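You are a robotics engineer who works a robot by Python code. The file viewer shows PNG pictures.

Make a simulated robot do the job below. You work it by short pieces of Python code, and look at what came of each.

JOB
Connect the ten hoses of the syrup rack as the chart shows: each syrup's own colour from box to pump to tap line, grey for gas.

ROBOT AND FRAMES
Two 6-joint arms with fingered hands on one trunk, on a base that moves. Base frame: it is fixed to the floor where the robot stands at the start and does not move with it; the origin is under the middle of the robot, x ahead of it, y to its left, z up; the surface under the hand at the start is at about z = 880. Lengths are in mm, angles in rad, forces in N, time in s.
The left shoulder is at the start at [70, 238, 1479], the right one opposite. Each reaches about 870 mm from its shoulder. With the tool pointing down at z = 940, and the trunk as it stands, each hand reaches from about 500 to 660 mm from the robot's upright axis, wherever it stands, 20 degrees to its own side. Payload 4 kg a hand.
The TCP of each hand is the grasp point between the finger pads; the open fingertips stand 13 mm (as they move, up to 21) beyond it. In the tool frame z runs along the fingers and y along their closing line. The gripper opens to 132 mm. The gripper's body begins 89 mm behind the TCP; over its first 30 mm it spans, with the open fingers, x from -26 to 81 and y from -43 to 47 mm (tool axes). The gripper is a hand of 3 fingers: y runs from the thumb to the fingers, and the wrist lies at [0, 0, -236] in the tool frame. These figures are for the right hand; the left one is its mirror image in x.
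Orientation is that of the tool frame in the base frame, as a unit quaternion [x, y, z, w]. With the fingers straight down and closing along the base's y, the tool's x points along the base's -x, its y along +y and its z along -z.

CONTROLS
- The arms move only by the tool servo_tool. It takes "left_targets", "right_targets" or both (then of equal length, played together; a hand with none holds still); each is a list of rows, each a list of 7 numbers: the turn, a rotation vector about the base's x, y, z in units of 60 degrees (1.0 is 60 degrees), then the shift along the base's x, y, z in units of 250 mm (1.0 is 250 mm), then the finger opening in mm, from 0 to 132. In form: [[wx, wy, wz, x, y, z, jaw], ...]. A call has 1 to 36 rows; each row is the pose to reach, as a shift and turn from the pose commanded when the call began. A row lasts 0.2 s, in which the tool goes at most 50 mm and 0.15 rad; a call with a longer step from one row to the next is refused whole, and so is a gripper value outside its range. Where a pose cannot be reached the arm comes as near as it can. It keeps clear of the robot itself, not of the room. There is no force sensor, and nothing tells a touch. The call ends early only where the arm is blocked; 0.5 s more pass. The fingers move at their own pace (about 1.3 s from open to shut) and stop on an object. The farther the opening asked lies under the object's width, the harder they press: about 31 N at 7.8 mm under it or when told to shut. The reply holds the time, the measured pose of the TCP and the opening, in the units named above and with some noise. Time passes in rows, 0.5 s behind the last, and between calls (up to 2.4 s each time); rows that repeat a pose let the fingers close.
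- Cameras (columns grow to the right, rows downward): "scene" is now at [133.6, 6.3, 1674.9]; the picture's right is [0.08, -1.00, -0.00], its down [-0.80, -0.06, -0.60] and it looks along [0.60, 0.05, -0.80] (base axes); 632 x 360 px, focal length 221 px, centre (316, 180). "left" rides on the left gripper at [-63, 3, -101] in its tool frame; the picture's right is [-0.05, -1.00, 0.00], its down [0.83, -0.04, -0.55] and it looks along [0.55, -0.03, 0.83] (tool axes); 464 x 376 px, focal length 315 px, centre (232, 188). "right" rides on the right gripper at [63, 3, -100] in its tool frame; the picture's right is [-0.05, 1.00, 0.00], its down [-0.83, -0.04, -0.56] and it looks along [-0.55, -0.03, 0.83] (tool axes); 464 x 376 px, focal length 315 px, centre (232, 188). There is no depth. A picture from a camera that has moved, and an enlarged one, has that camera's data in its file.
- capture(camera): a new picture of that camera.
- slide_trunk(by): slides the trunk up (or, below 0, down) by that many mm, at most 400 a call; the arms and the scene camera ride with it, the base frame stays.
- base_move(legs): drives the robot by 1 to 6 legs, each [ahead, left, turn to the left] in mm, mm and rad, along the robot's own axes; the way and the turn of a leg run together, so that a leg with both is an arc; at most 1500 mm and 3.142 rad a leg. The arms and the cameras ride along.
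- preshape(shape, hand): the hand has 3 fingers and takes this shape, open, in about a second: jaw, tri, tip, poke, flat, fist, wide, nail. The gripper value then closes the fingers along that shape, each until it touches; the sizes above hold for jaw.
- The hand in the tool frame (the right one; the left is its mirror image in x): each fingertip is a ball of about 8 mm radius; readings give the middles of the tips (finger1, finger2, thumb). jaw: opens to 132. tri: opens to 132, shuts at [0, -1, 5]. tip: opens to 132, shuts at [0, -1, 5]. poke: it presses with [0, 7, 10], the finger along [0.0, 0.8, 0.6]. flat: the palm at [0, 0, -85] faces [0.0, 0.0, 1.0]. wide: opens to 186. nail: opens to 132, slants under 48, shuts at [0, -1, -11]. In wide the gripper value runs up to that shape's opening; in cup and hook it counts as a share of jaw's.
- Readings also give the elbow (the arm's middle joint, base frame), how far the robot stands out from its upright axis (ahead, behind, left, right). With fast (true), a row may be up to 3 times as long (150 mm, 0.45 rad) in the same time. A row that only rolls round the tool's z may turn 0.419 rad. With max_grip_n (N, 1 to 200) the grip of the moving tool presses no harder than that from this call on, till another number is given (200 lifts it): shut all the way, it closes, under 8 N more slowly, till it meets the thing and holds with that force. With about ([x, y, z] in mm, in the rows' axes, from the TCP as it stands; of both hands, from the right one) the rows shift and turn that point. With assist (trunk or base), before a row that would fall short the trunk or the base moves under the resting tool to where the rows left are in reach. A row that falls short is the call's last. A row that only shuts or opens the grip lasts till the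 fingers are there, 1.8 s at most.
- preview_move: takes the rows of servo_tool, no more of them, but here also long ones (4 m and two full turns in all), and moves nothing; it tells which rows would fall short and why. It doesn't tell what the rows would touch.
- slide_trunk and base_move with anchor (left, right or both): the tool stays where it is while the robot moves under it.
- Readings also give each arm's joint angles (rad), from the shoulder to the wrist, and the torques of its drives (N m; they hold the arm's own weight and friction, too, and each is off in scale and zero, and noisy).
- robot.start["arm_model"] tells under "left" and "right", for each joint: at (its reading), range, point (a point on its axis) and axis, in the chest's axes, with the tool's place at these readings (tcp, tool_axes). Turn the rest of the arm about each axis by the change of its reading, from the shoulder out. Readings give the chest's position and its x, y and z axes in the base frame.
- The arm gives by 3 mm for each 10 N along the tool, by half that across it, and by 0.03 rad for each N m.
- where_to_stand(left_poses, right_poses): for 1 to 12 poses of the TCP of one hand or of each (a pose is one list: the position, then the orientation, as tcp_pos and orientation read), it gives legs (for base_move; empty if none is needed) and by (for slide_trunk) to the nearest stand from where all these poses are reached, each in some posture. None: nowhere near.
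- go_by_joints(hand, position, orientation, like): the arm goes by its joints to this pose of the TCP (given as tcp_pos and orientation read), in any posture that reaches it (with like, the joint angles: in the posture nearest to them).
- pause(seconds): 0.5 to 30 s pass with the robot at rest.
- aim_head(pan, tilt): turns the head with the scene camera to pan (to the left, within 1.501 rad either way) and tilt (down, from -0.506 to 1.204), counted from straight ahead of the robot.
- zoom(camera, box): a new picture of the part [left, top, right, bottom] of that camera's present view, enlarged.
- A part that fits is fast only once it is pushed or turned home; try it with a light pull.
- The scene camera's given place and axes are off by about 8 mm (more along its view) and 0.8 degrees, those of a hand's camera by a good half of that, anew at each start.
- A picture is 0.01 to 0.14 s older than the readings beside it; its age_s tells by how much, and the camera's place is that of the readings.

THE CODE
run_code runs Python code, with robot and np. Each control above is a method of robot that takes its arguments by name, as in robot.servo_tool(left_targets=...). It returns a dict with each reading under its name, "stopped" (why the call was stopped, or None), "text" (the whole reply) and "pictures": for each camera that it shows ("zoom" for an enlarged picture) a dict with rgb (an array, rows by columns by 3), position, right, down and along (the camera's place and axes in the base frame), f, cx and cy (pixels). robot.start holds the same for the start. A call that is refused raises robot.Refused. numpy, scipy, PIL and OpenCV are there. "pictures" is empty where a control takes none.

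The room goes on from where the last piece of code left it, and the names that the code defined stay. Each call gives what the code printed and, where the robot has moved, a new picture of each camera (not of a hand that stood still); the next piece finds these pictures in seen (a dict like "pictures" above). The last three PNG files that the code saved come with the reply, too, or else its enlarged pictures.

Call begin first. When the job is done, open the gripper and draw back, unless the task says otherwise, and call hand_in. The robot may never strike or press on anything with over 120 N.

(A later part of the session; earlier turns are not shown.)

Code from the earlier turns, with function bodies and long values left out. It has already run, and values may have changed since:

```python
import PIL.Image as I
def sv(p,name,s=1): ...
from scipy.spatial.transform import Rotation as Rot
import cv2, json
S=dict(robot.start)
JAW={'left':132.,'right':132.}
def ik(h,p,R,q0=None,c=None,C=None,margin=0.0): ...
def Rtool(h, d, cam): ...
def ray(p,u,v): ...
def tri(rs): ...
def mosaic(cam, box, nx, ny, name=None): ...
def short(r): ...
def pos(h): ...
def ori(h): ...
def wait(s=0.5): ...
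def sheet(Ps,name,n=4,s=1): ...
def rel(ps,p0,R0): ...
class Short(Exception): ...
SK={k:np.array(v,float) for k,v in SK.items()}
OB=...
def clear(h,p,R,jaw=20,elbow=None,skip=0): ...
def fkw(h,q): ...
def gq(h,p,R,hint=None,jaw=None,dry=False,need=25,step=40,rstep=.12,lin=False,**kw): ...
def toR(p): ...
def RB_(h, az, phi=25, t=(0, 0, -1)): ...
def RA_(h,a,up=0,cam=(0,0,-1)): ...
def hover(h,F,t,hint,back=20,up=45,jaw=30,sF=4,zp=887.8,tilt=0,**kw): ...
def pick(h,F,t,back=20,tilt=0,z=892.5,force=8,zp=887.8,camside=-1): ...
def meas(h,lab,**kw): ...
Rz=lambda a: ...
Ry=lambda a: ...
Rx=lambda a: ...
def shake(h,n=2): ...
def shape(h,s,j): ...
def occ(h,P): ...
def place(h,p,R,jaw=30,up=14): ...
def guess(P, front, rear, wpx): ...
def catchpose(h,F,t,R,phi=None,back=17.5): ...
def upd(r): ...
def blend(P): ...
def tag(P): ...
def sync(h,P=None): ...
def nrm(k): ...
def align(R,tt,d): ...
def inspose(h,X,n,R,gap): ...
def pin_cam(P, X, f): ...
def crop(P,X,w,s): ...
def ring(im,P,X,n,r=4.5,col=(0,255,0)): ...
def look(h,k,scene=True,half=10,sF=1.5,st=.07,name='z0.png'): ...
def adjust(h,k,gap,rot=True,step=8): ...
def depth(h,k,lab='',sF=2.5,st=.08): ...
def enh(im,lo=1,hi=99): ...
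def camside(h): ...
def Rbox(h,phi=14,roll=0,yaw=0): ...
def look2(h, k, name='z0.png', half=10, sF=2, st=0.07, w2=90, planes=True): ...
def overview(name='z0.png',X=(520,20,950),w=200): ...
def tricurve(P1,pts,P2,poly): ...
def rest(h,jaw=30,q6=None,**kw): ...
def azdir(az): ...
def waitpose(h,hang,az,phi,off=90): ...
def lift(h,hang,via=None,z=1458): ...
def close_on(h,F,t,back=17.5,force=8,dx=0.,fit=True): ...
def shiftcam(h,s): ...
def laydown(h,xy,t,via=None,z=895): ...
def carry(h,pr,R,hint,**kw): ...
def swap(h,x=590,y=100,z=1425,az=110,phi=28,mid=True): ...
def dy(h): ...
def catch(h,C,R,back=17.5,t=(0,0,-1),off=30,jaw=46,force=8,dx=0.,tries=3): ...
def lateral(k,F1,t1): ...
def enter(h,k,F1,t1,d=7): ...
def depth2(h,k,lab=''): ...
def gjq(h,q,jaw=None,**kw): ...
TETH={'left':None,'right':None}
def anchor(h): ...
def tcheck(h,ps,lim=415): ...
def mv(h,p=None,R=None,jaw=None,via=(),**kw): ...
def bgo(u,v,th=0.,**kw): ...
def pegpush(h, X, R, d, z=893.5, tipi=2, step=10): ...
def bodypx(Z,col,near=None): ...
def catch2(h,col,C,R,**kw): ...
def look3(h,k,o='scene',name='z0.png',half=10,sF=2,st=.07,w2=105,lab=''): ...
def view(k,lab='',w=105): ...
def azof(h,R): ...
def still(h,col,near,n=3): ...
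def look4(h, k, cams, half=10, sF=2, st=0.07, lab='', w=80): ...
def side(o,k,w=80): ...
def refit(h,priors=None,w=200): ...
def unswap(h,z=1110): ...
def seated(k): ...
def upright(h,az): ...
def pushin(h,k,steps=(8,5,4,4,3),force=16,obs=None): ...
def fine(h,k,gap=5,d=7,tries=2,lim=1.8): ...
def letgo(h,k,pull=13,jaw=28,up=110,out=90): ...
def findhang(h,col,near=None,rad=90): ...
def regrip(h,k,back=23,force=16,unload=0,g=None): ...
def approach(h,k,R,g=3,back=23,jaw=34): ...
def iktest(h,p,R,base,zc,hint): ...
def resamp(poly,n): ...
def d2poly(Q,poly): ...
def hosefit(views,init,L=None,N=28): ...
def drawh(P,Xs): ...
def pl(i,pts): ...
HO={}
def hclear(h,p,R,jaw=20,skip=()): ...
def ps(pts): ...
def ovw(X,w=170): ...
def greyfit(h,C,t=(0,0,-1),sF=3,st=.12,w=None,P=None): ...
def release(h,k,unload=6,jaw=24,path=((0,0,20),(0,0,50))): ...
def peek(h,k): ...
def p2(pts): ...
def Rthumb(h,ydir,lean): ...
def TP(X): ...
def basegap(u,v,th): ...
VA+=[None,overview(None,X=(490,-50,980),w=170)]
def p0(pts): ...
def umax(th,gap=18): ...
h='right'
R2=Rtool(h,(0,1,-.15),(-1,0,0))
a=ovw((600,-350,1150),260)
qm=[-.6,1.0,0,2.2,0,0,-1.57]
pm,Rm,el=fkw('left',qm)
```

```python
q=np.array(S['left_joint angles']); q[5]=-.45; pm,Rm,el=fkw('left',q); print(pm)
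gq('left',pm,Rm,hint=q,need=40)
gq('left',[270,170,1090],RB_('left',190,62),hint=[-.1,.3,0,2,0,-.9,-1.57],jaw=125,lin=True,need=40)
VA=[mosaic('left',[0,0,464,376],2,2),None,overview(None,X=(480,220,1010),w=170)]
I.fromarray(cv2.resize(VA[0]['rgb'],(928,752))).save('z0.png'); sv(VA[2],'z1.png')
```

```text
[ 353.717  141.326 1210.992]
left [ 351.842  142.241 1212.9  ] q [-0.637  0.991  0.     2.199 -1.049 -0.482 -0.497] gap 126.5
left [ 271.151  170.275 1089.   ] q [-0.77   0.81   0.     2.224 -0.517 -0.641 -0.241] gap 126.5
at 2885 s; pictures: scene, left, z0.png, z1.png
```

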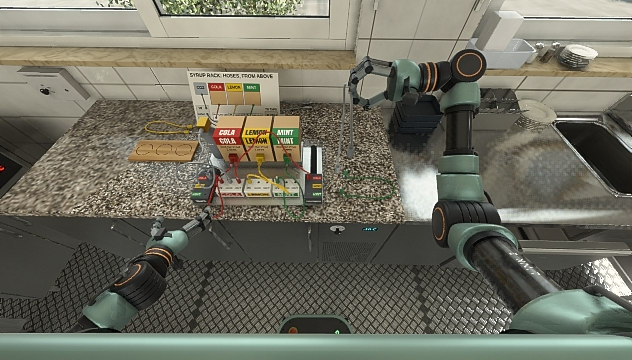

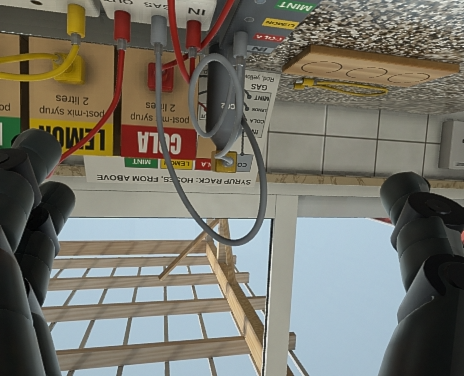

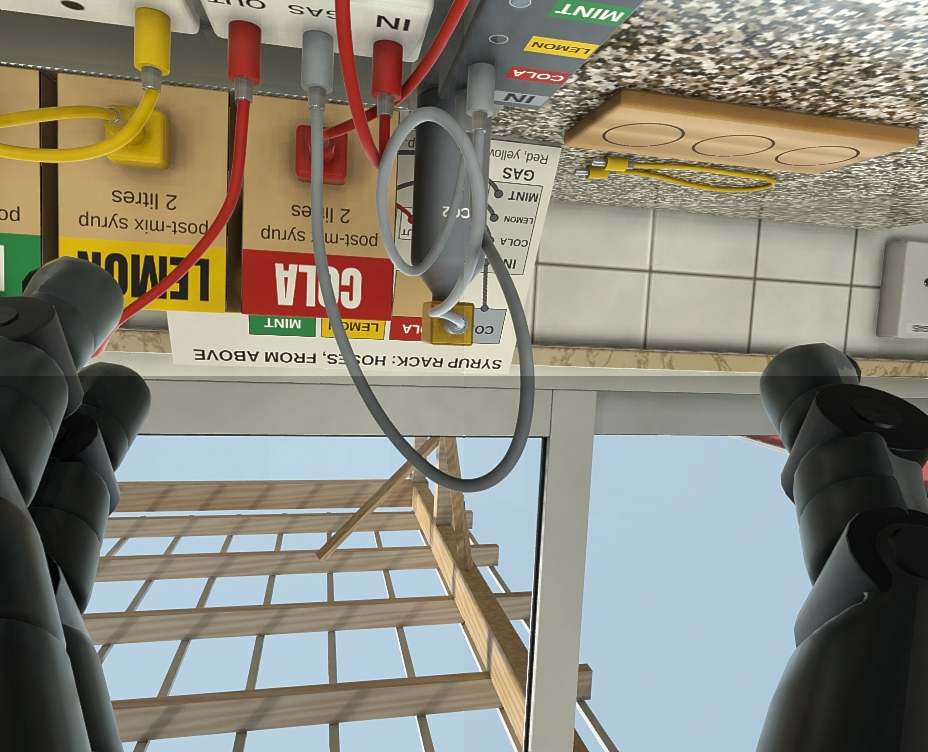

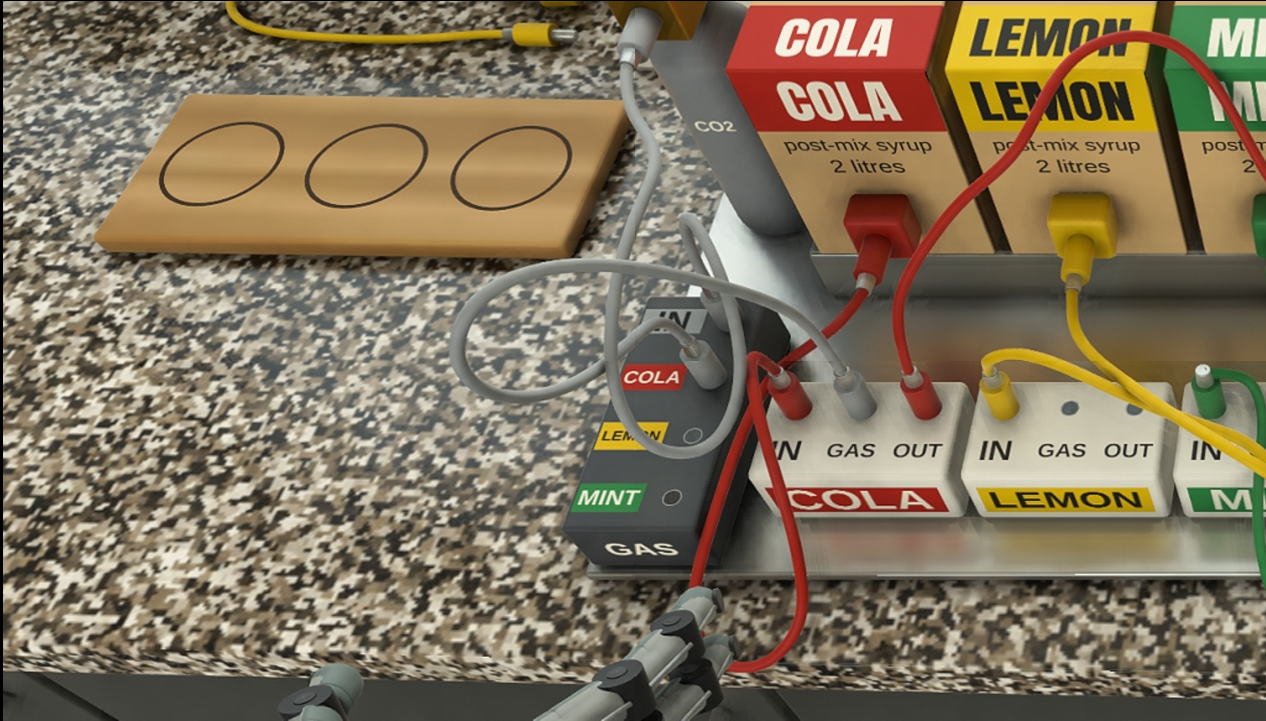

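```python
HO['gC']=hosefit([p0([(480,130),(482,210),(505,270),(527,350),(525,420),(500,472),(465,486),(420,465),(370,400),(335,310),(320,200),(317,108)]),
 p2([(690,340),(665,320),(635,335),(590,375),(540,395),(485,385),(458,345),(475,300),(530,272),(610,265),(700,280),(780,310),(825,345),(843,372)])],HO['gC'],L=470)
HO['co2']=hosefit([p0([(465,150),(455,210),(435,258),(410,270),(388,240),(383,180),(400,130),(428,115),(460,135),(475,190),(472,260),(452,300),(440,312)]),
 p2([(708,280),(690,240),(690,218),(710,240),(730,300),(740,380),(720,430),(675,454),(635,435),(612,380),(615,290),(635,220),(655,170),(640,125),(626,68)])],
 [(567,226,965),(560,215,1020),(530,195,1045),(480,180,1020),(445,185,985),(440,215,1005),(470,222,1045),(540,215,1068),(621,239,1079)],L=475)
for k_ in ('gC','co2'): print(k_,np.round(HO[k_][::2]).astype(int).tolist())
mv('right',pos('right')+[0,0,75],step=12,quiet=True)
mv('left',[250,130,1130],step=30,quiet=True)
bgo(-125,-120,anchor='left')
mv('right',[415,-25,1475],step=14)
Rw=RB_('left',118,31)
gq('left',[395,85,1125],Rw,hint=[.2,0,0,1.8,.5,-1.7,-2.6],jaw=46,lin=True,need=30)
wait(1); M=overview(None,X=(450,0,1150),w=220); sv(M,'z1.png')
```

```text
len 476.0 rms 0.6
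len 484.0 rms 0.7
gC [[527, 226, 965], [514, 226, 997], [486, 222, 1018], [455, 221, 1036], [427, 222, 1059], [409, 227, 1089], [403, 223, 1123], [413, 204, 1147], [437, 182, 1138], [455, 164, 1114], [471, 151, 1085], [485, 143, 1054], [497, 138, 1022], [504, 134, 987]]
co2 [[567, 226, 965], [572, 222, 1000], [564, 211, 1032], [540, 190, 1046], [512, 174, 1030], [485, 169, 1007], [457, 177, 986], [435, 198, 996], [443, 208, 1028], [472, 212, 1048], [504, 209, 1066], [539, 205, 1072], [573, 215, 1075], [605, 231, 1077]]
base [-132.814 -138.263    0.005] 
right [ 415.111  -25.124 1476.2  ] q [ 0.813 -0.337  0.     1.578  1.131 -1.681 -0.757] gap 0.0
left [ 395.301   85.431 1122.9  ] q [ 0.267  0.344  0.     1.812  0.838 -1.731 -2.421] gap 45.7
at 2908 s; pictures: scene, right, left, z1.png
```

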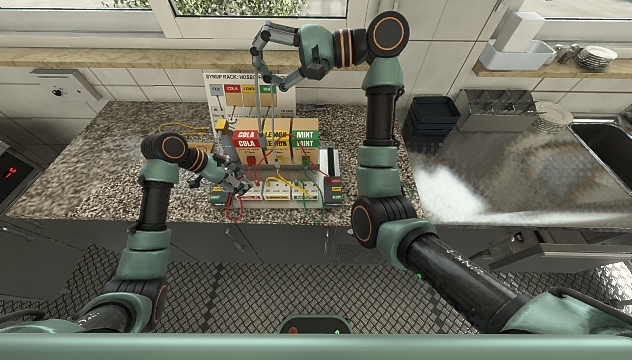

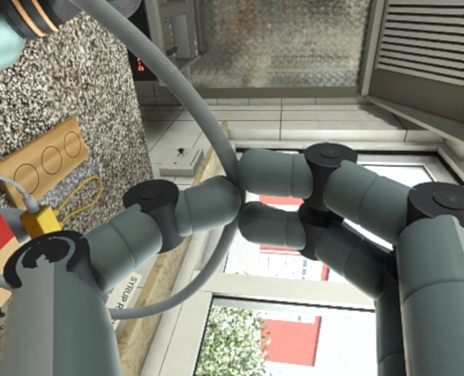

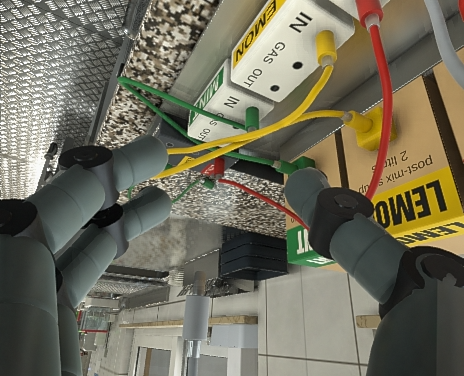

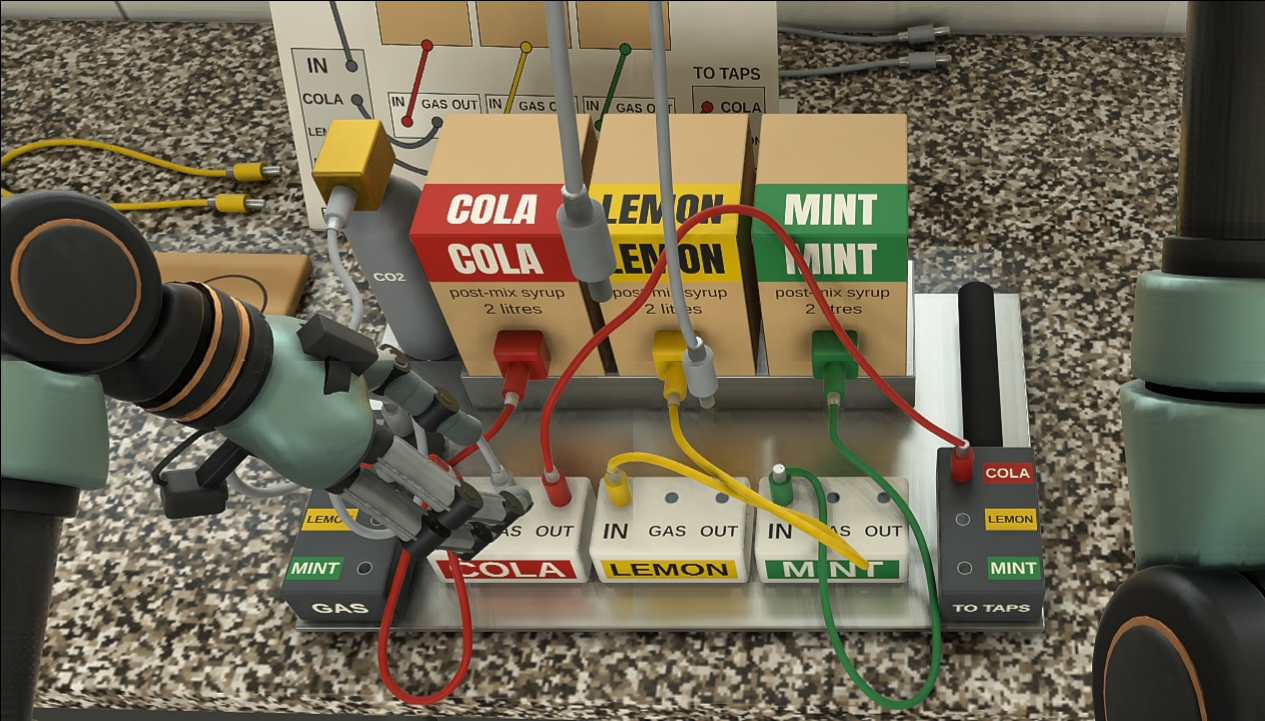

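```python
h='left'; P=sync(h); C,e=tri([ray(P,197,318),ray(M,702,372)]); print(C,e)
ph=pos('right').copy(); tgt=np.array([455,5,1095.]); d=tgt-C
mv('right',ph+d*[1,0,1],step=6,quiet=True); 
try: mv('right',pos('right')+[0,d[1],0],step=5,quiet=True)
except Short as ex: print(ex)
OFFX=C-ph; C=pos('right')+OFFX; print(C,pos('right'))
mv(h,C+[0,0,4.5]-Rw.apply([0,2.5,4.5])+55*azdir(118),Rw,step=25,quiet=True); wait(1.5)
ims=[]
for i in range(3):
    C1,t1,im=greyfit(h,C,sF=6); ims.append(im); wait(.5)
sheet(ims,'z0.png',3)
```

```text
[ 439.727  -38.78  1158.699] [3.66, 3.66]
right hand would fall short: row 2, 3, 4, 5, 6, 7, 8, 9 (row 2: the arm would meet the robot's body; short by 7.0 mm and 0.0 rad; the last pose is in reach with the trunk moved by -150.0 mm; with assist the robot looks for a place from which the rows are in reach)
[ 453.241  -39.814 1094.299] [ 430.088  -24.678 1410.8  ]
C [ 447.462  -28.63  1097.45 ] t [ 0.007 -0.017 -1.   ] score 36.2
C [ 447.097  -28.92  1097.621] t [ 0.    -0.004 -1.   ] score 35.0
C [ 447.26   -28.956 1097.404] t [ 0.005 -0.016 -1.   ] score 35.3
at 2919 s; pictures: scene, right, left, z0.png
```

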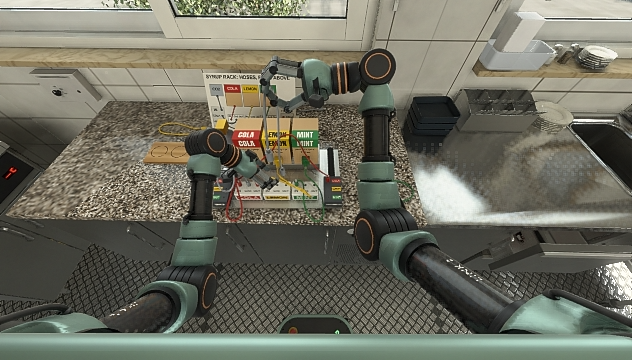

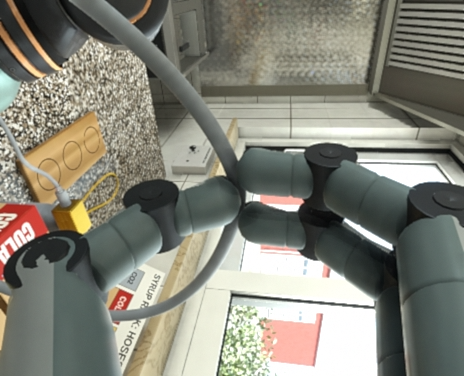

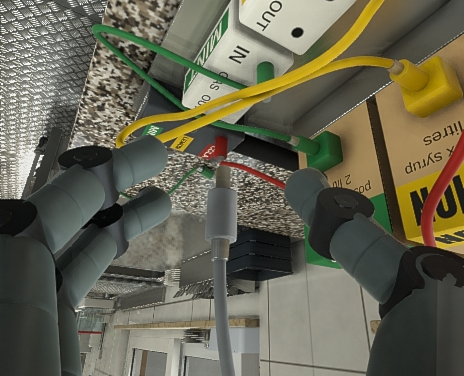

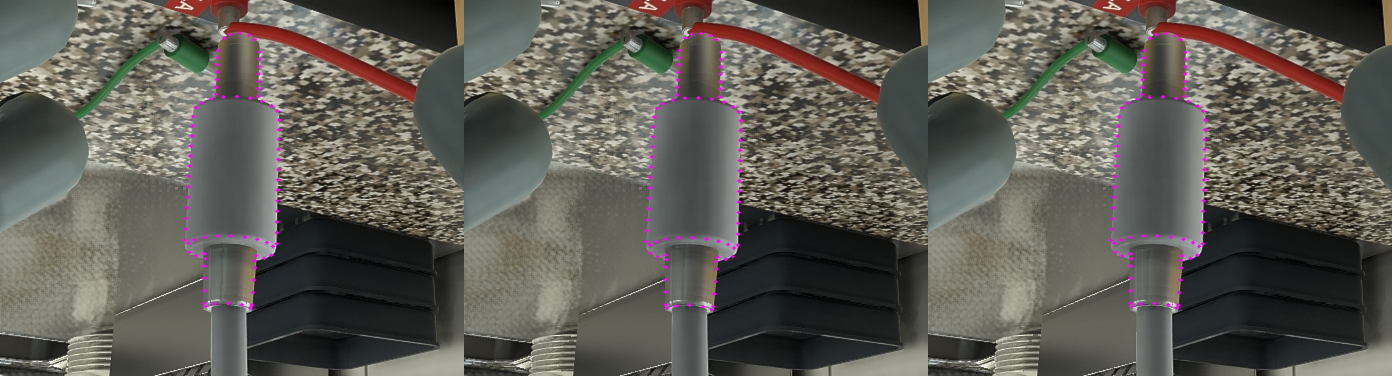

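```python
def mv2(pl_,Rl_,pr_,Rr_,step=20,rstep=.08):
    T={}; ends={'left':(pl_,Rl_),'right':(pr_,Rr_)}; n=1
    for hh,(p,R) in ends.items():
        p=pos(hh) if p is None else np.array(p,float); R=ori(hh) if R is None else R; ends[hh]=(p,R)
        n=max(n,int(np.ceil(np.linalg.norm(p-pos(hh))/step)),int(np.ceil((R*ori(hh).inv()).magnitude()/rstep)))
    for hh,(p,R) in ends.items():
        p0_,R0=pos(hh),ori(hh); rv=(R*R0.inv()).as_rotvec()
        T[hh+'_targets']=rel([(p0_+(p-p0_)*f,Rot.from_rotvec(rv*f)*R0,JAW[hh]) for f in np.linspace(0,1,n+1)[1:]],p0_,R0)
    t=robot.preview_move(**T)['text']
    if 'fall short' in t: raise Short(t[:400])
    r=upd(robot.servo_tool(**T))
    if r['stopped'] or short(r): print(r['stopped'],*short(r)); raise Short('stopped')
catch(h,C1,Rw,off=0,back=18)
print(pos('right'),pos('left'))
```

```text
plug F [ 447.086  -28.769 1084.509] t [-0.011  0.009 -1.   ] score 36.2
 move [ 20.63  -36.77    1.836] t in tool [-0.526  0.006  0.85 ]
plug F [ 446.877  -29.076 1081.594] t [-0.015  0.025 -1.   ] score 36.7
 move [ 0.425 -2.353 -1.853] t in tool [-0.54   0.002  0.842]
plug F [ 448.579  -29.798 1081.754] t [-0.005  0.004 -1.   ] score 38.7
 move [ 0.098 -0.47   0.266] t in tool [-0.52   0.003  0.854]
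 try 0 dx 0.0 dy -4.0 6.3 [[-12.4, 8.7, 5.2], [11.5, 12.7, 5.1], [-0.1, -12.1, 3.7]]
plug F [ 449.714  -31.142 1083.642] t [ 0.019 -0.098 -0.995] score 36.4
 move [0.85  1.053 1.842] t in tool [-0.431  0.029  0.902]
 try 1 dx 1.0 dy -0.6 7.1 [[-12.2, 11.6, 4.7], [12.2, 12.2, 4.6], [0.0, -11.8, 3.7]]
left in hand [-5.687  3.213 21.356] [-0.325  0.012  0.945] world [ 449.848  -33.228 1084.093] [ 0.088 -0.189 -0.978] score 26.1
[ 430.367  -25.434 1410.8  ] [ 449.787  -26.318 1105.329]
at 2931 s; pictures: scene, left, z0.png
```

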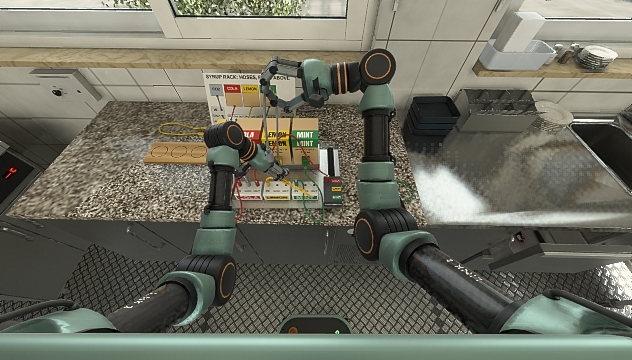

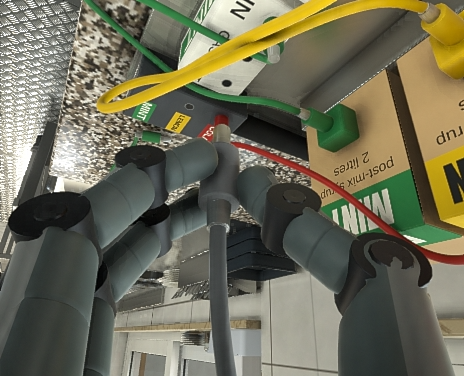

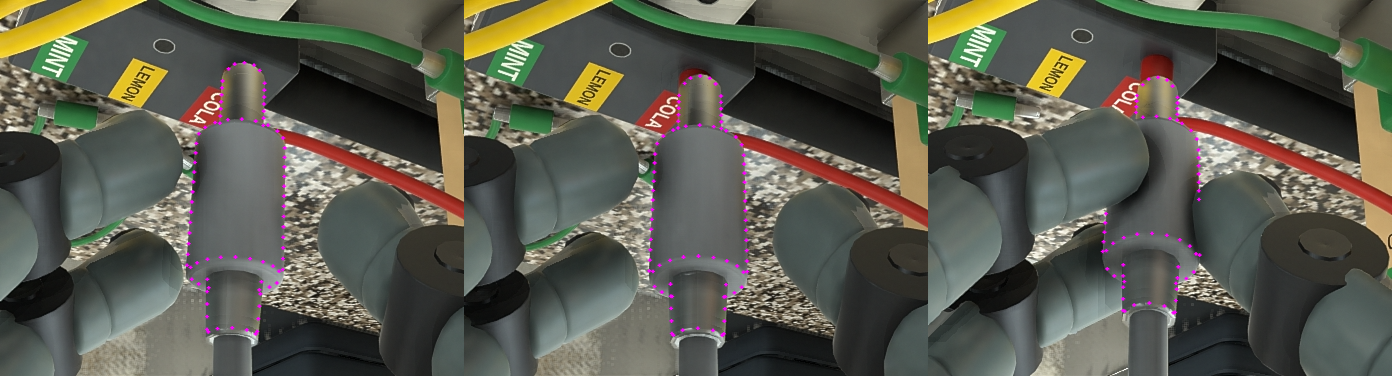

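```python
k='Lgas'; n=nrm(k); OB.pop('p_Lgas',None)
R=upright(h,120); p,R=inspose(h,SK[k],n,R,12)
for q_ in (p+[14,0,70],p+[14,0,30],p,p-[0,0,28]): print(clear(h,q_,R,8),hclear(h,q_,R,8,skip=('rC',)))
print(ik(h,p-[0,0,28],R))
mv2(p+[14,0,95],R,[470,-65,1370],None,step=16)
mv2(p+[14,0,30],R,[470,-75,1300],None,step=12)
mv2(p,R,[465,-75,1262],None,step=8)
F1,t1=look3(h,k); print(dy('left'),S['clock']); I.fromarray(ovw((480,0,1050),200)).save('z1.png')
```

```text
(51.3, 'boxes', 10) {'rT': (-6, 9, [542, 43, 1072])}
(35.6, 'f_Lin', 0) {'rT': (4, 10, [535, 57, 1059]), 'gC': (20, 17, [472, 150, 1083]), 'yL': (-1, 2, [485, 21, 1009])}
(19.7, 'f_Lin', 8) {'rT': (-10, 11, [532, 63, 1053]), 'gC': (20, 17, [478, 146, 1069]), 'yL': (-1, 3, [478, 2, 1010])}
(5.0, 'pumps', 0) {'rT': (-1, 13, [529, 68, 1048]), 'gC': (24, 17, [490, 141, 1043]), 'yL': (5, 5, [472, -12, 1009])}
(array([ 0.652, -0.026,  0.   ,  0.791,  0.268, -1.268, -2.663]), np.float64(2.190210840970688e-13))
 hole (array([-0.881, -2.129,  0.   ]), np.float64(4.45), 58) 
 hole (array([-0.095, -2.714,  0.   ]), np.float64(4.48), 67) 
 left in hand [-5.175  3.177 21.372] [-0.308 -0.     0.951] score 25.4 | tip-hole [ 3.762  0.902 11.82 ] tilt [ 0.022 -0.012  0.   ]
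-0.5999999999999996 2938.0
at 2938 s; pictures: scene, right, left, z0.png, z1.png
```

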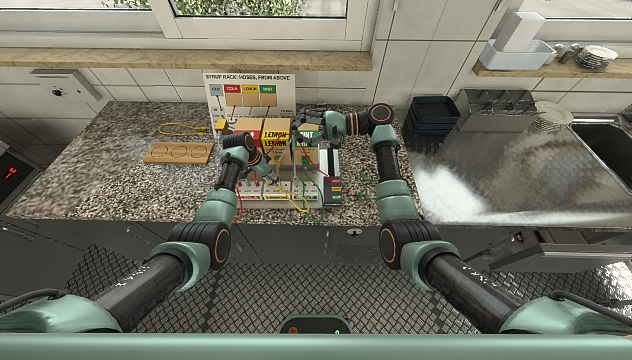

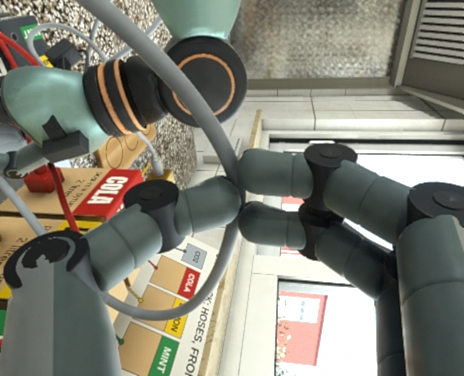

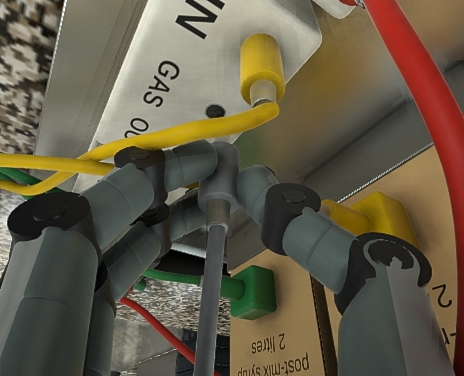

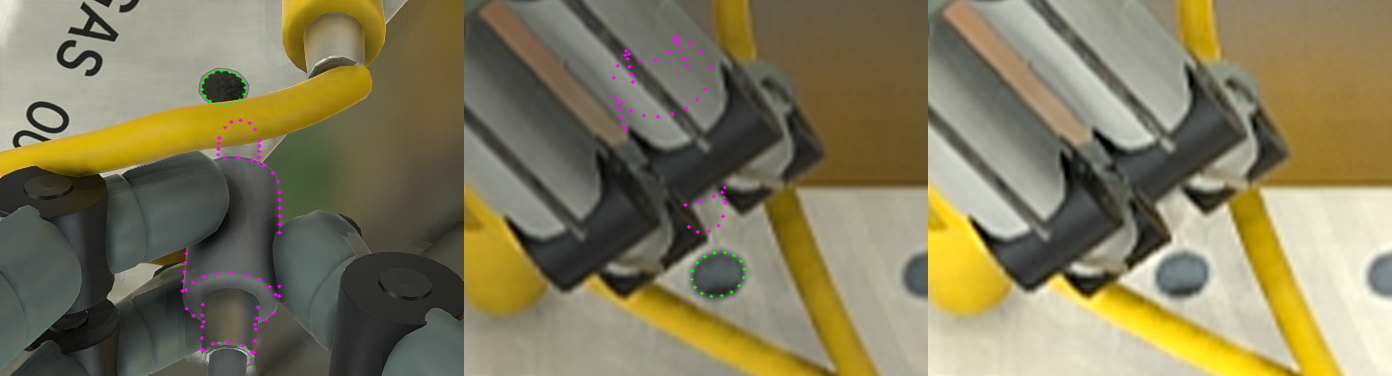

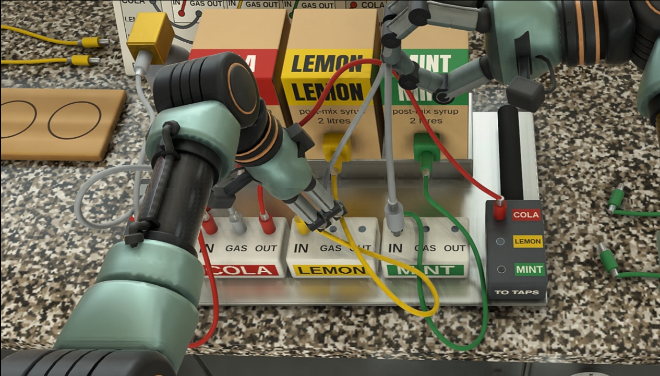

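```python
mv('right',pos('right')+[0,0,-22],step=8,quiet=True)
adjust(h,k,4,rot=True)
F1,t1=look3(h,k); print(dy('left'),S['clock'])
```

```text
hole (array([-2.167, -2.054,  0.   ]), np.float64(4.47), 44) 
 hole (array([-1.107, -1.143,  0.   ]), np.float64(3.54), 30) NOT USED
 left in hand [-4.574  3.025 21.435] [-0.283 -0.002  0.959] score 24.9 | tip-hole [ 0.481 -0.412  4.942] tilt [ 0.018 -0.024  0.   ]
-0.5999999999999996 2940.6
at 2941 s; pictures: scene, right, left, z0.png
```

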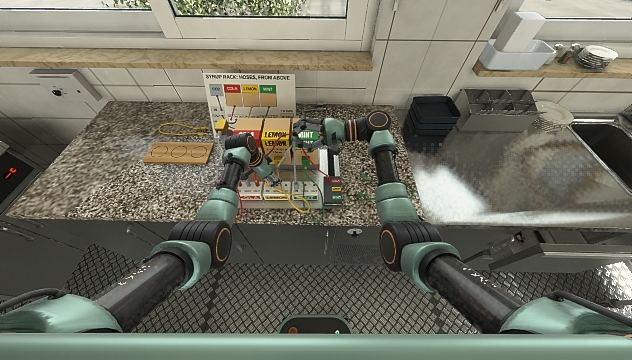

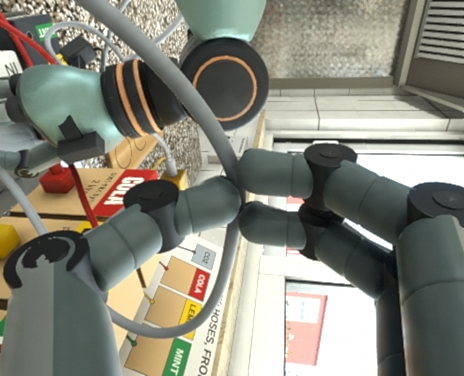

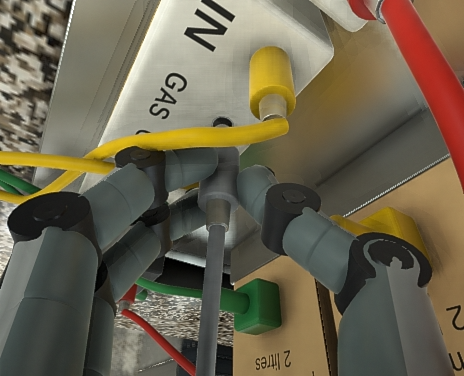

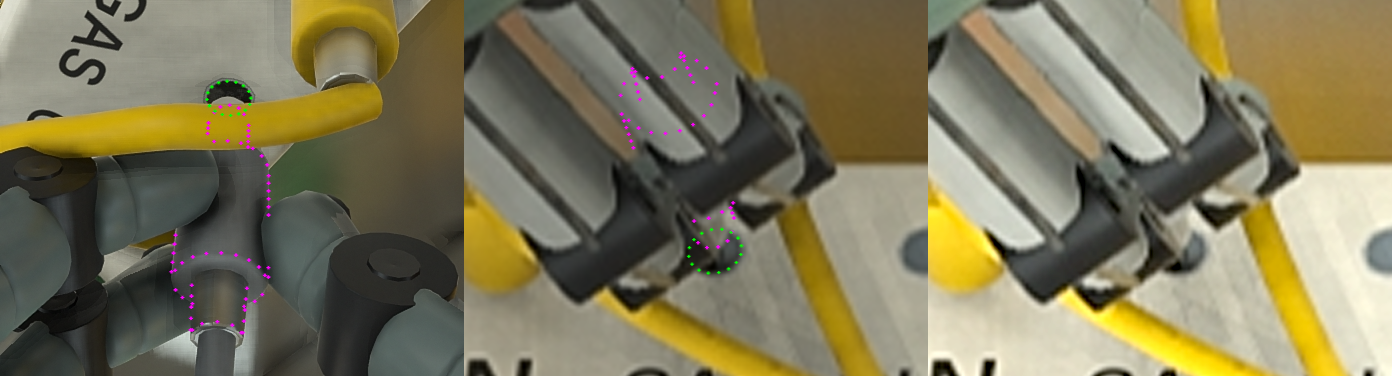

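```python
t0=np.array(S[h+'_joint torques'])
enter(h,k,F1+[-.2,.4,0],t1,6)
ims=[depth(h,k,'entered')]+peek(h,k); sheet(ims,'z0.png',3)
```

```text
entered front face above socket 12.1 lateral [1.014 0.654 0.   ] tilt [ 0. -0.  0.] in hand [-5.495  3.08  20.974] score 18.7 7.3 [[-12.2, 11.6, 4.7], [12.2, 12.2, 4.6], [-0.4, -11.8, 4.7]] tcp [504.212  21.573 967.768]
[[-12.2, 11.6, 4.7], [12.2, 12.2, 4.6], [-0.4, -11.8, 4.7]] [-1.1  1.2 -1.9] [504.212  21.573 967.768]
at 2942 s; pictures: scene, left, z0.png
```

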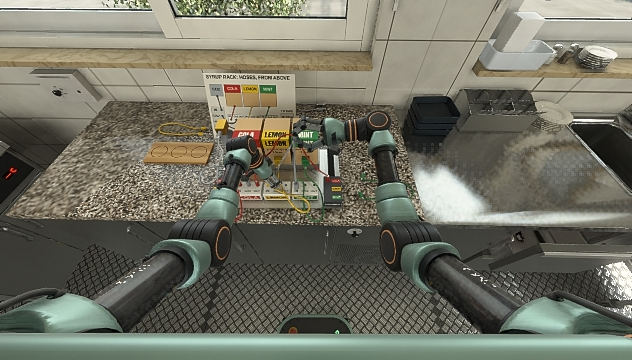

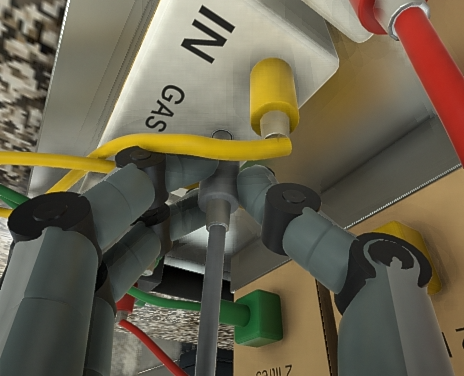

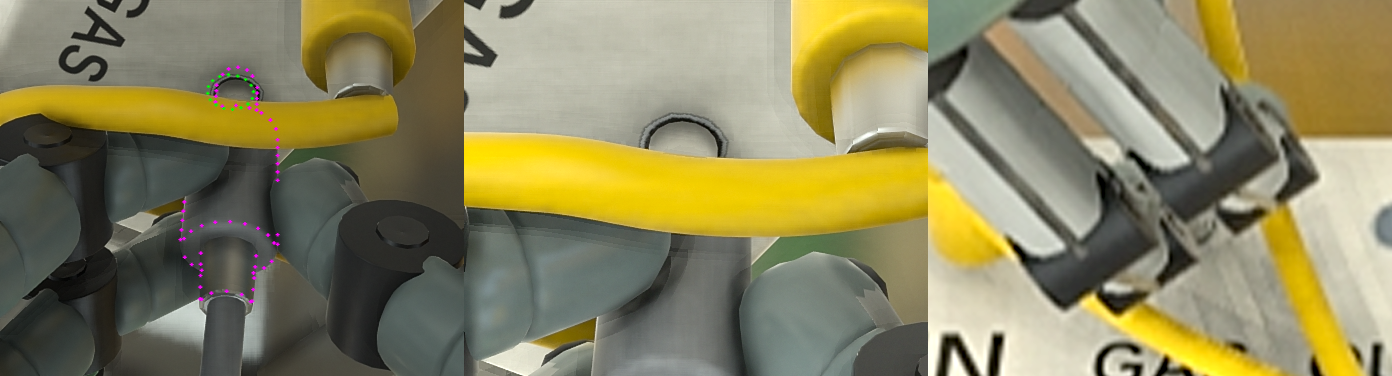

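```python
ims=pushin(h,k,steps=(6,4,4,3,3)); ims.append(depth(h,k,'pushed')); sheet(ims,'z0.png',4)
```

```text
cmd 6 moved 5.1 dtau [-1.3 -0.1  0.1] dy 0.6 7.7
cmd 10 moved 7.0 dtau [-2.6 -1.  -1.4] dy 2.0 8.3
cmd 14 moved 8.8 dtau [-5.8 -1.2 -2.2] dy 2.0 8.7
cmd 17 moved 12.1 dtau [-5.4 -1.3 -1.9] dy 2.0 8.7
cmd 20 moved 13.5 dtau [-5.6 -0.6 -2.8] dy 2.7 8.8
pushed front face above socket 0.0 lateral [1.254 0.512 0.   ] tilt [-0.008 -0.012  0.   ] in hand [-5.096  4.034 19.937] score 14.3 8.8 [[-11.5, 12.5, 4.0], [11.9, 9.8, 4.5], [-0.2, -10.4, 2.2]] tcp [505.267  21.97  954.627]
at 2946 s; pictures: scene, left, z0.png
```

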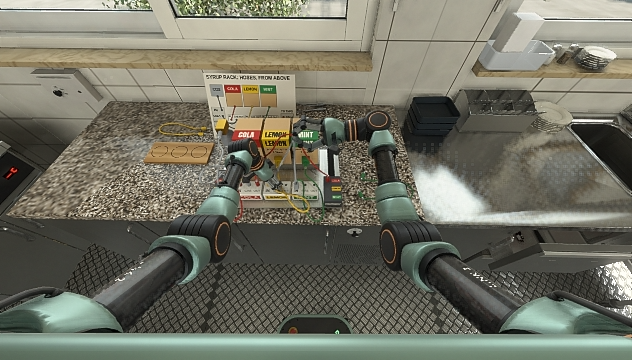

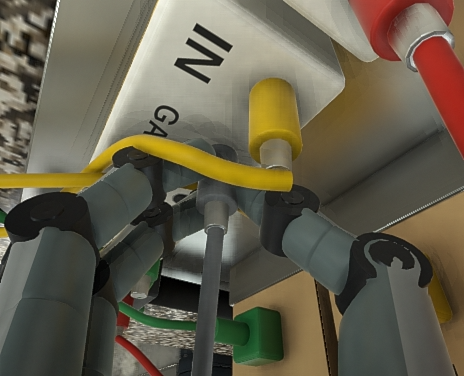

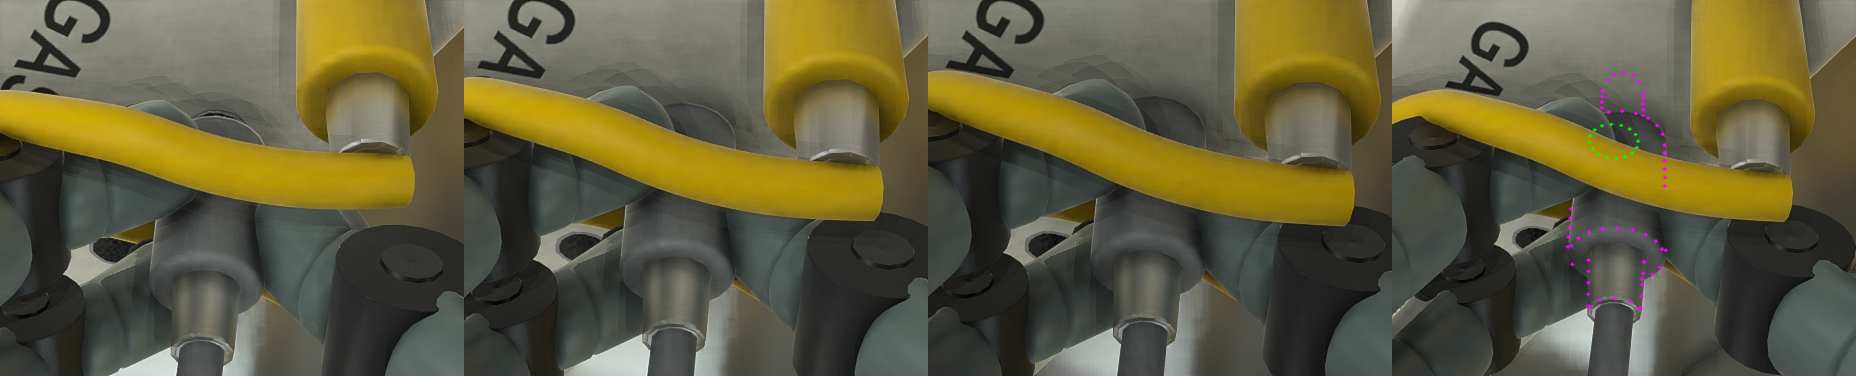

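```python
pushin(h,k,steps=(2,),force=16)
ims=release(h,k,unload=8,path=((3,2,22),(4,10,55),(-25,30,95)))
sheet(ims,'z0.png',3); I.fromarray(ovw((480,0,1050),200)).save('z1.png')
```

```text
cmd 2 moved 0.6 dtau [-1.6 -0.  -1. ] dy 2.7 8.9
at 2955 s; pictures: scene, left, z0.png, z1.png
```

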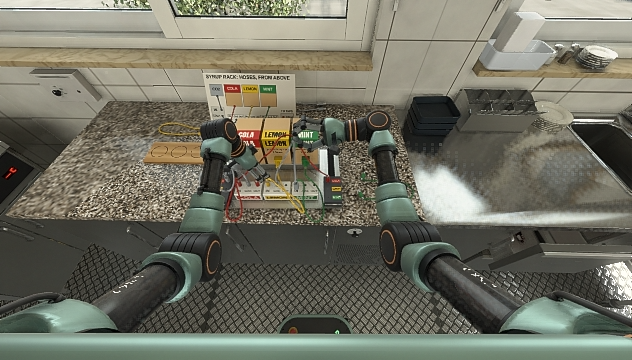

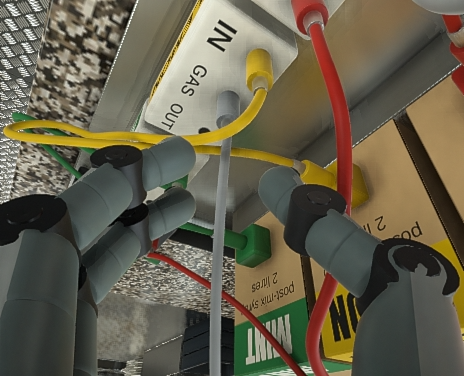

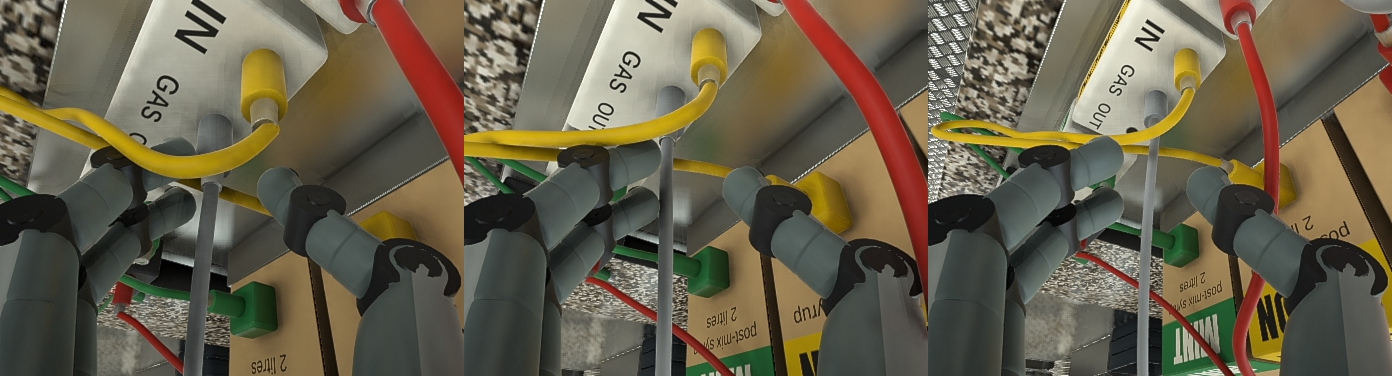

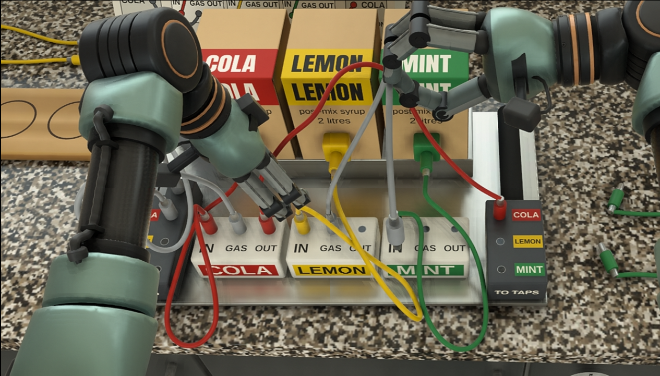

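```python
TETH['right']=None
Rw=RB_(h,102,35)
mv(h,[400,45,1110],Rw,jaw=46,via=[([450,60,1080],None,None)],step=20,quiet=True)
try: mv('right',pos('right')+[0,15,5],step=5,quiet=True)
except Short as ex: print(ex)
wait(1.5); M=overview(None,X=(420,-40,1130),w=150); sv(M,'z1.png'); print(pos('right'))
```

```text
[ 463.515  -59.542 1245.1  ]
at 2961 s; pictures: scene, right, left, z1.png
```

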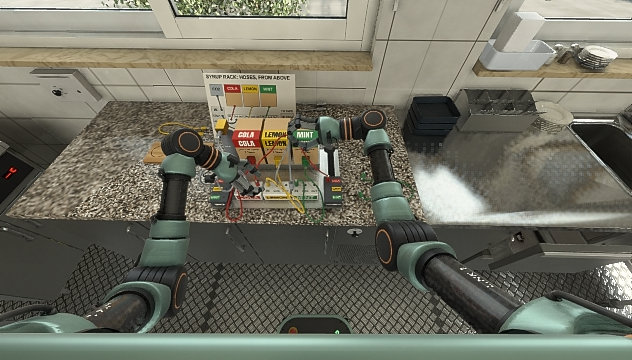

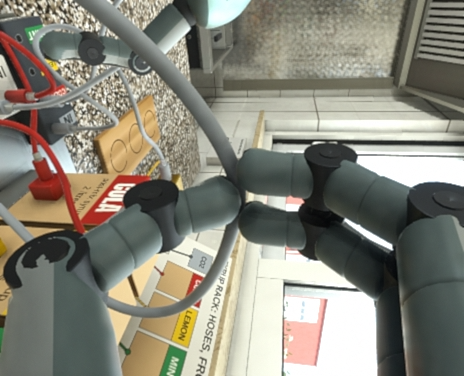

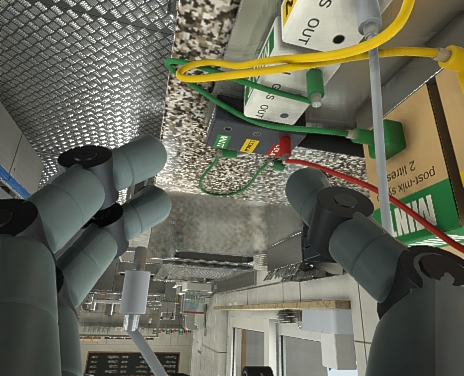

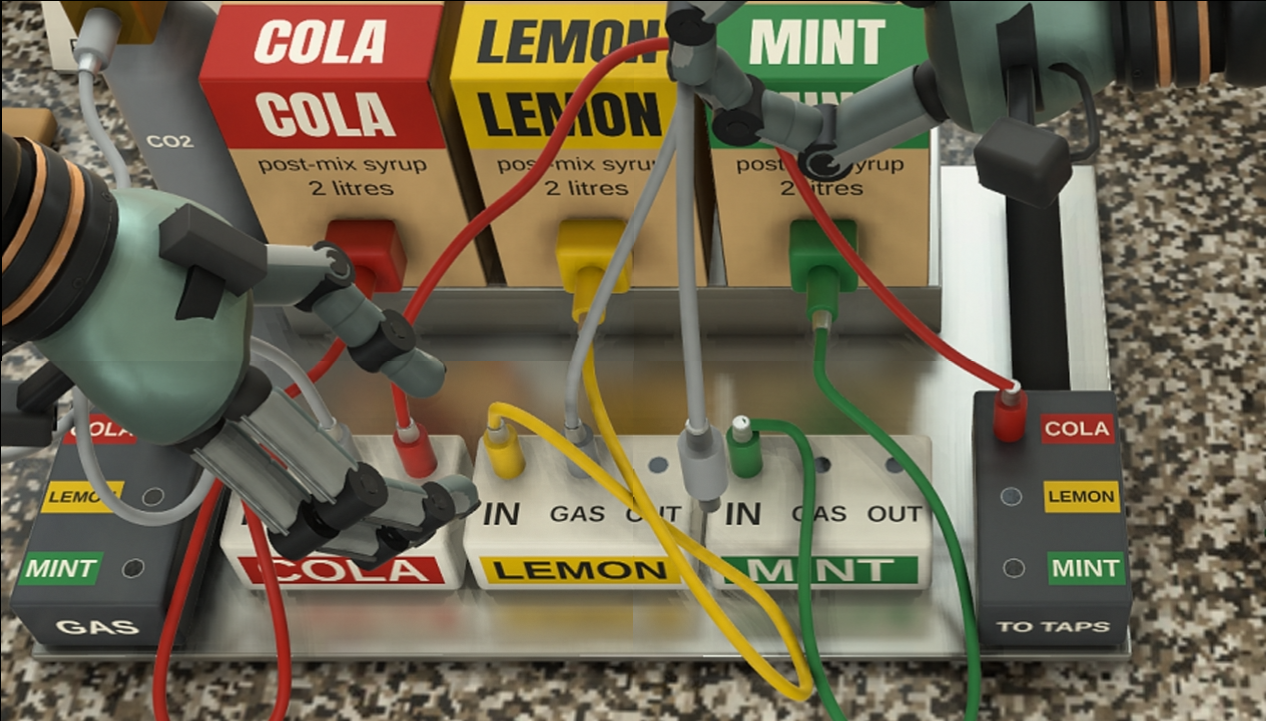

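```python
P=sync(h); C,e=tri([ray(P,135,292),ray(M,703,463)]); print(C,e)
pc=C+[0,0,4.5]-Rw.apply([0,2.5,4.5]); print(ik(h,pc,Rw),toR(pc-236*Rw.apply([0,0,1])))
mv(h,pc+45*azdir(102),Rw,step=20,quiet=True); wait(1)
ims=[]
for i in range(2):
    C1,t1,im=greyfit(h,C,sF=5); ims.append(im); wait(.5)
sheet(ims,'z0.png',2)
```

```text
[ 365.976  -70.927 1142.108] [0.37, 0.37]
(array([ 0.31 , -0.143,  0.   ,  1.86 ,  0.496, -1.966, -2.66 ]), np.float64(1.2874635442061354e-13)) [ 473.546  200.323 1343.614]
C [ 365.053  -67.415 1142.735] t [ 0.002 -0.036 -0.999] score 33.3
C [ 365.488  -67.997 1142.505] t [-0.014  0.036 -0.999] score 32.3
at 2965 s; pictures: scene, left, z0.png
```

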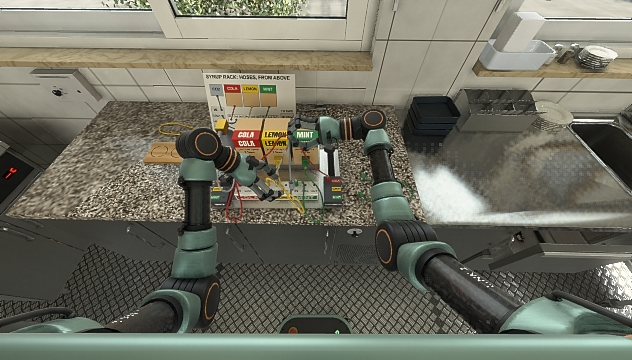

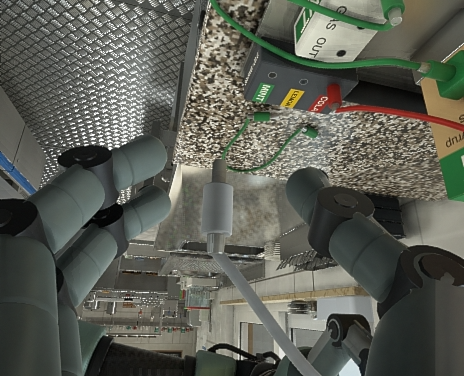

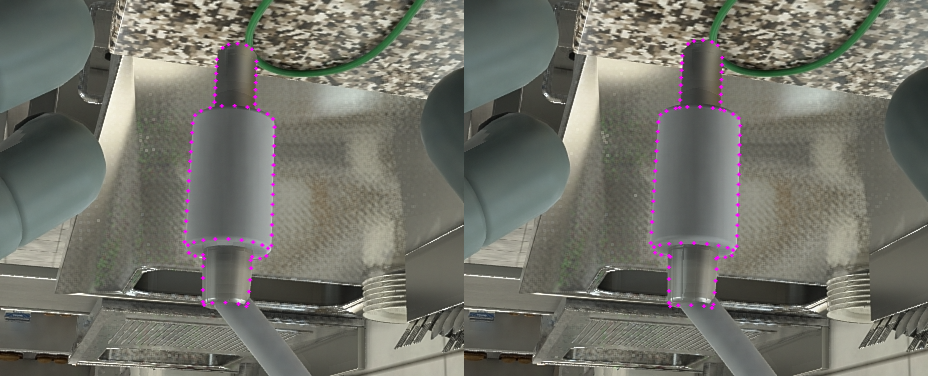

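```python
Rh=ori('right'); ax=Rh.apply([0,0,1]); Rn=Rot.from_rotvec(ax*np.radians(-15))*Rh
print(Rn.apply([1,0,0]))
off=C1-pos('right'); pn=pos('right')+[0,0,-15]; Cn=pn+Rot.from_rotvec(ax*np.radians(-9)).apply(off); print(Cn)
mv(h,pos(h)+25*azdir(102)+[10,0,-25],step=20,quiet=True)
mv('right',pn,Rn,step=4,rstep=.04,quiet=True); wait(1.5)
mv(h,Cn+[0,0,4.5]-Rw.apply([0,2.5,4.5])+50*azdir(102),Rw,step=20,quiet=True)
C1,t1,im=greyfit(h,Cn,sF=8); I.fromarray(im).save('z0.png')
```

```text
[-0.967 -0.039 -0.254]
[ 382.772  -70.075 1113.507]
C [ 380.238  -70.302 1111.973] t [-0.02   0.069 -0.997] score 31.7
at 2971 s; pictures: scene, right, left, z0.png
```

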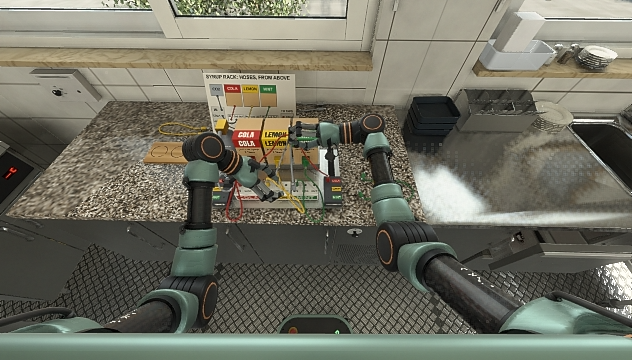

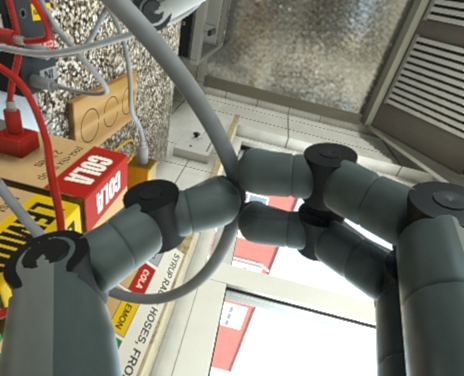

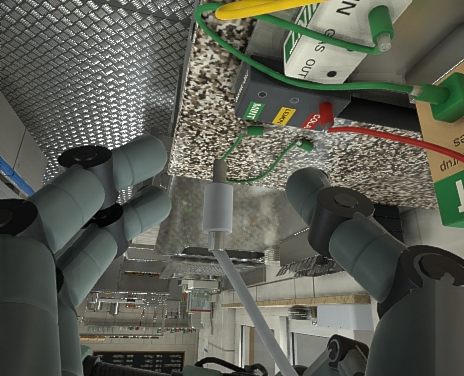

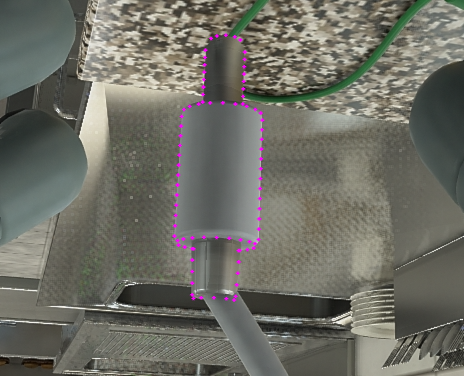

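```python
catch(h,C1,Rw,off=18,back=18,dx=.5)
print(pos('right'),pos('left'),S['clock'])
```

```text
plug F [ 381.33   -71.761 1096.798] t [-0.005  0.046 -0.999] score 30.1
plug F [ 381.024  -74.371 1096.459] t [ 0.001  0.004 -1.   ] score 33.5
 move [-0.161 -2.912 -1.475] t in tool [-0.577 -0.001  0.817]
plug F [ 381.498  -72.383 1097.846] t [-0.01   0.066 -0.998] score 35.5
 move [-0.537  0.804  1.146] t in tool [-0.627 -0.004  0.779]
 try 0 dx 0.5 dy 6.5 10.9 [[-12.3, 13.4, 3.6], [11.6, 6.9, 4.0], [0.2, -13.8, 3.0]]
plug F [ 381.452  -70.763 1097.697] t [-0.007  0.048 -0.999] score 36.1
 move [-0.302  2.454  0.724] t in tool [-0.613 -0.003  0.79 ]
plug F [ 381.7    -72.725 1097.92 ] t [-0.005  0.012 -1.   ] score 35.2
 move [ 0.153 -0.268 -0.104] t in tool [-0.584  0.003  0.812]
 try 1 dx -1.0 dy 0.6 7.2 [[-12.0, 11.7, 4.8], [11.4, 11.1, 5.0], [0.7, -12.1, 3.8]]
left in hand [-7.     2.006 20.611] [-0.45  -0.031  0.893] world [ 383.249  -75.182 1097.722] [ 0.063 -0.134 -0.989] score 21.6
[ 465.044  -59.493 1230.   ] [ 383.87   -68.803 1118.622] 2983.1
at 2983 s; pictures: scene, left, z0.png
```

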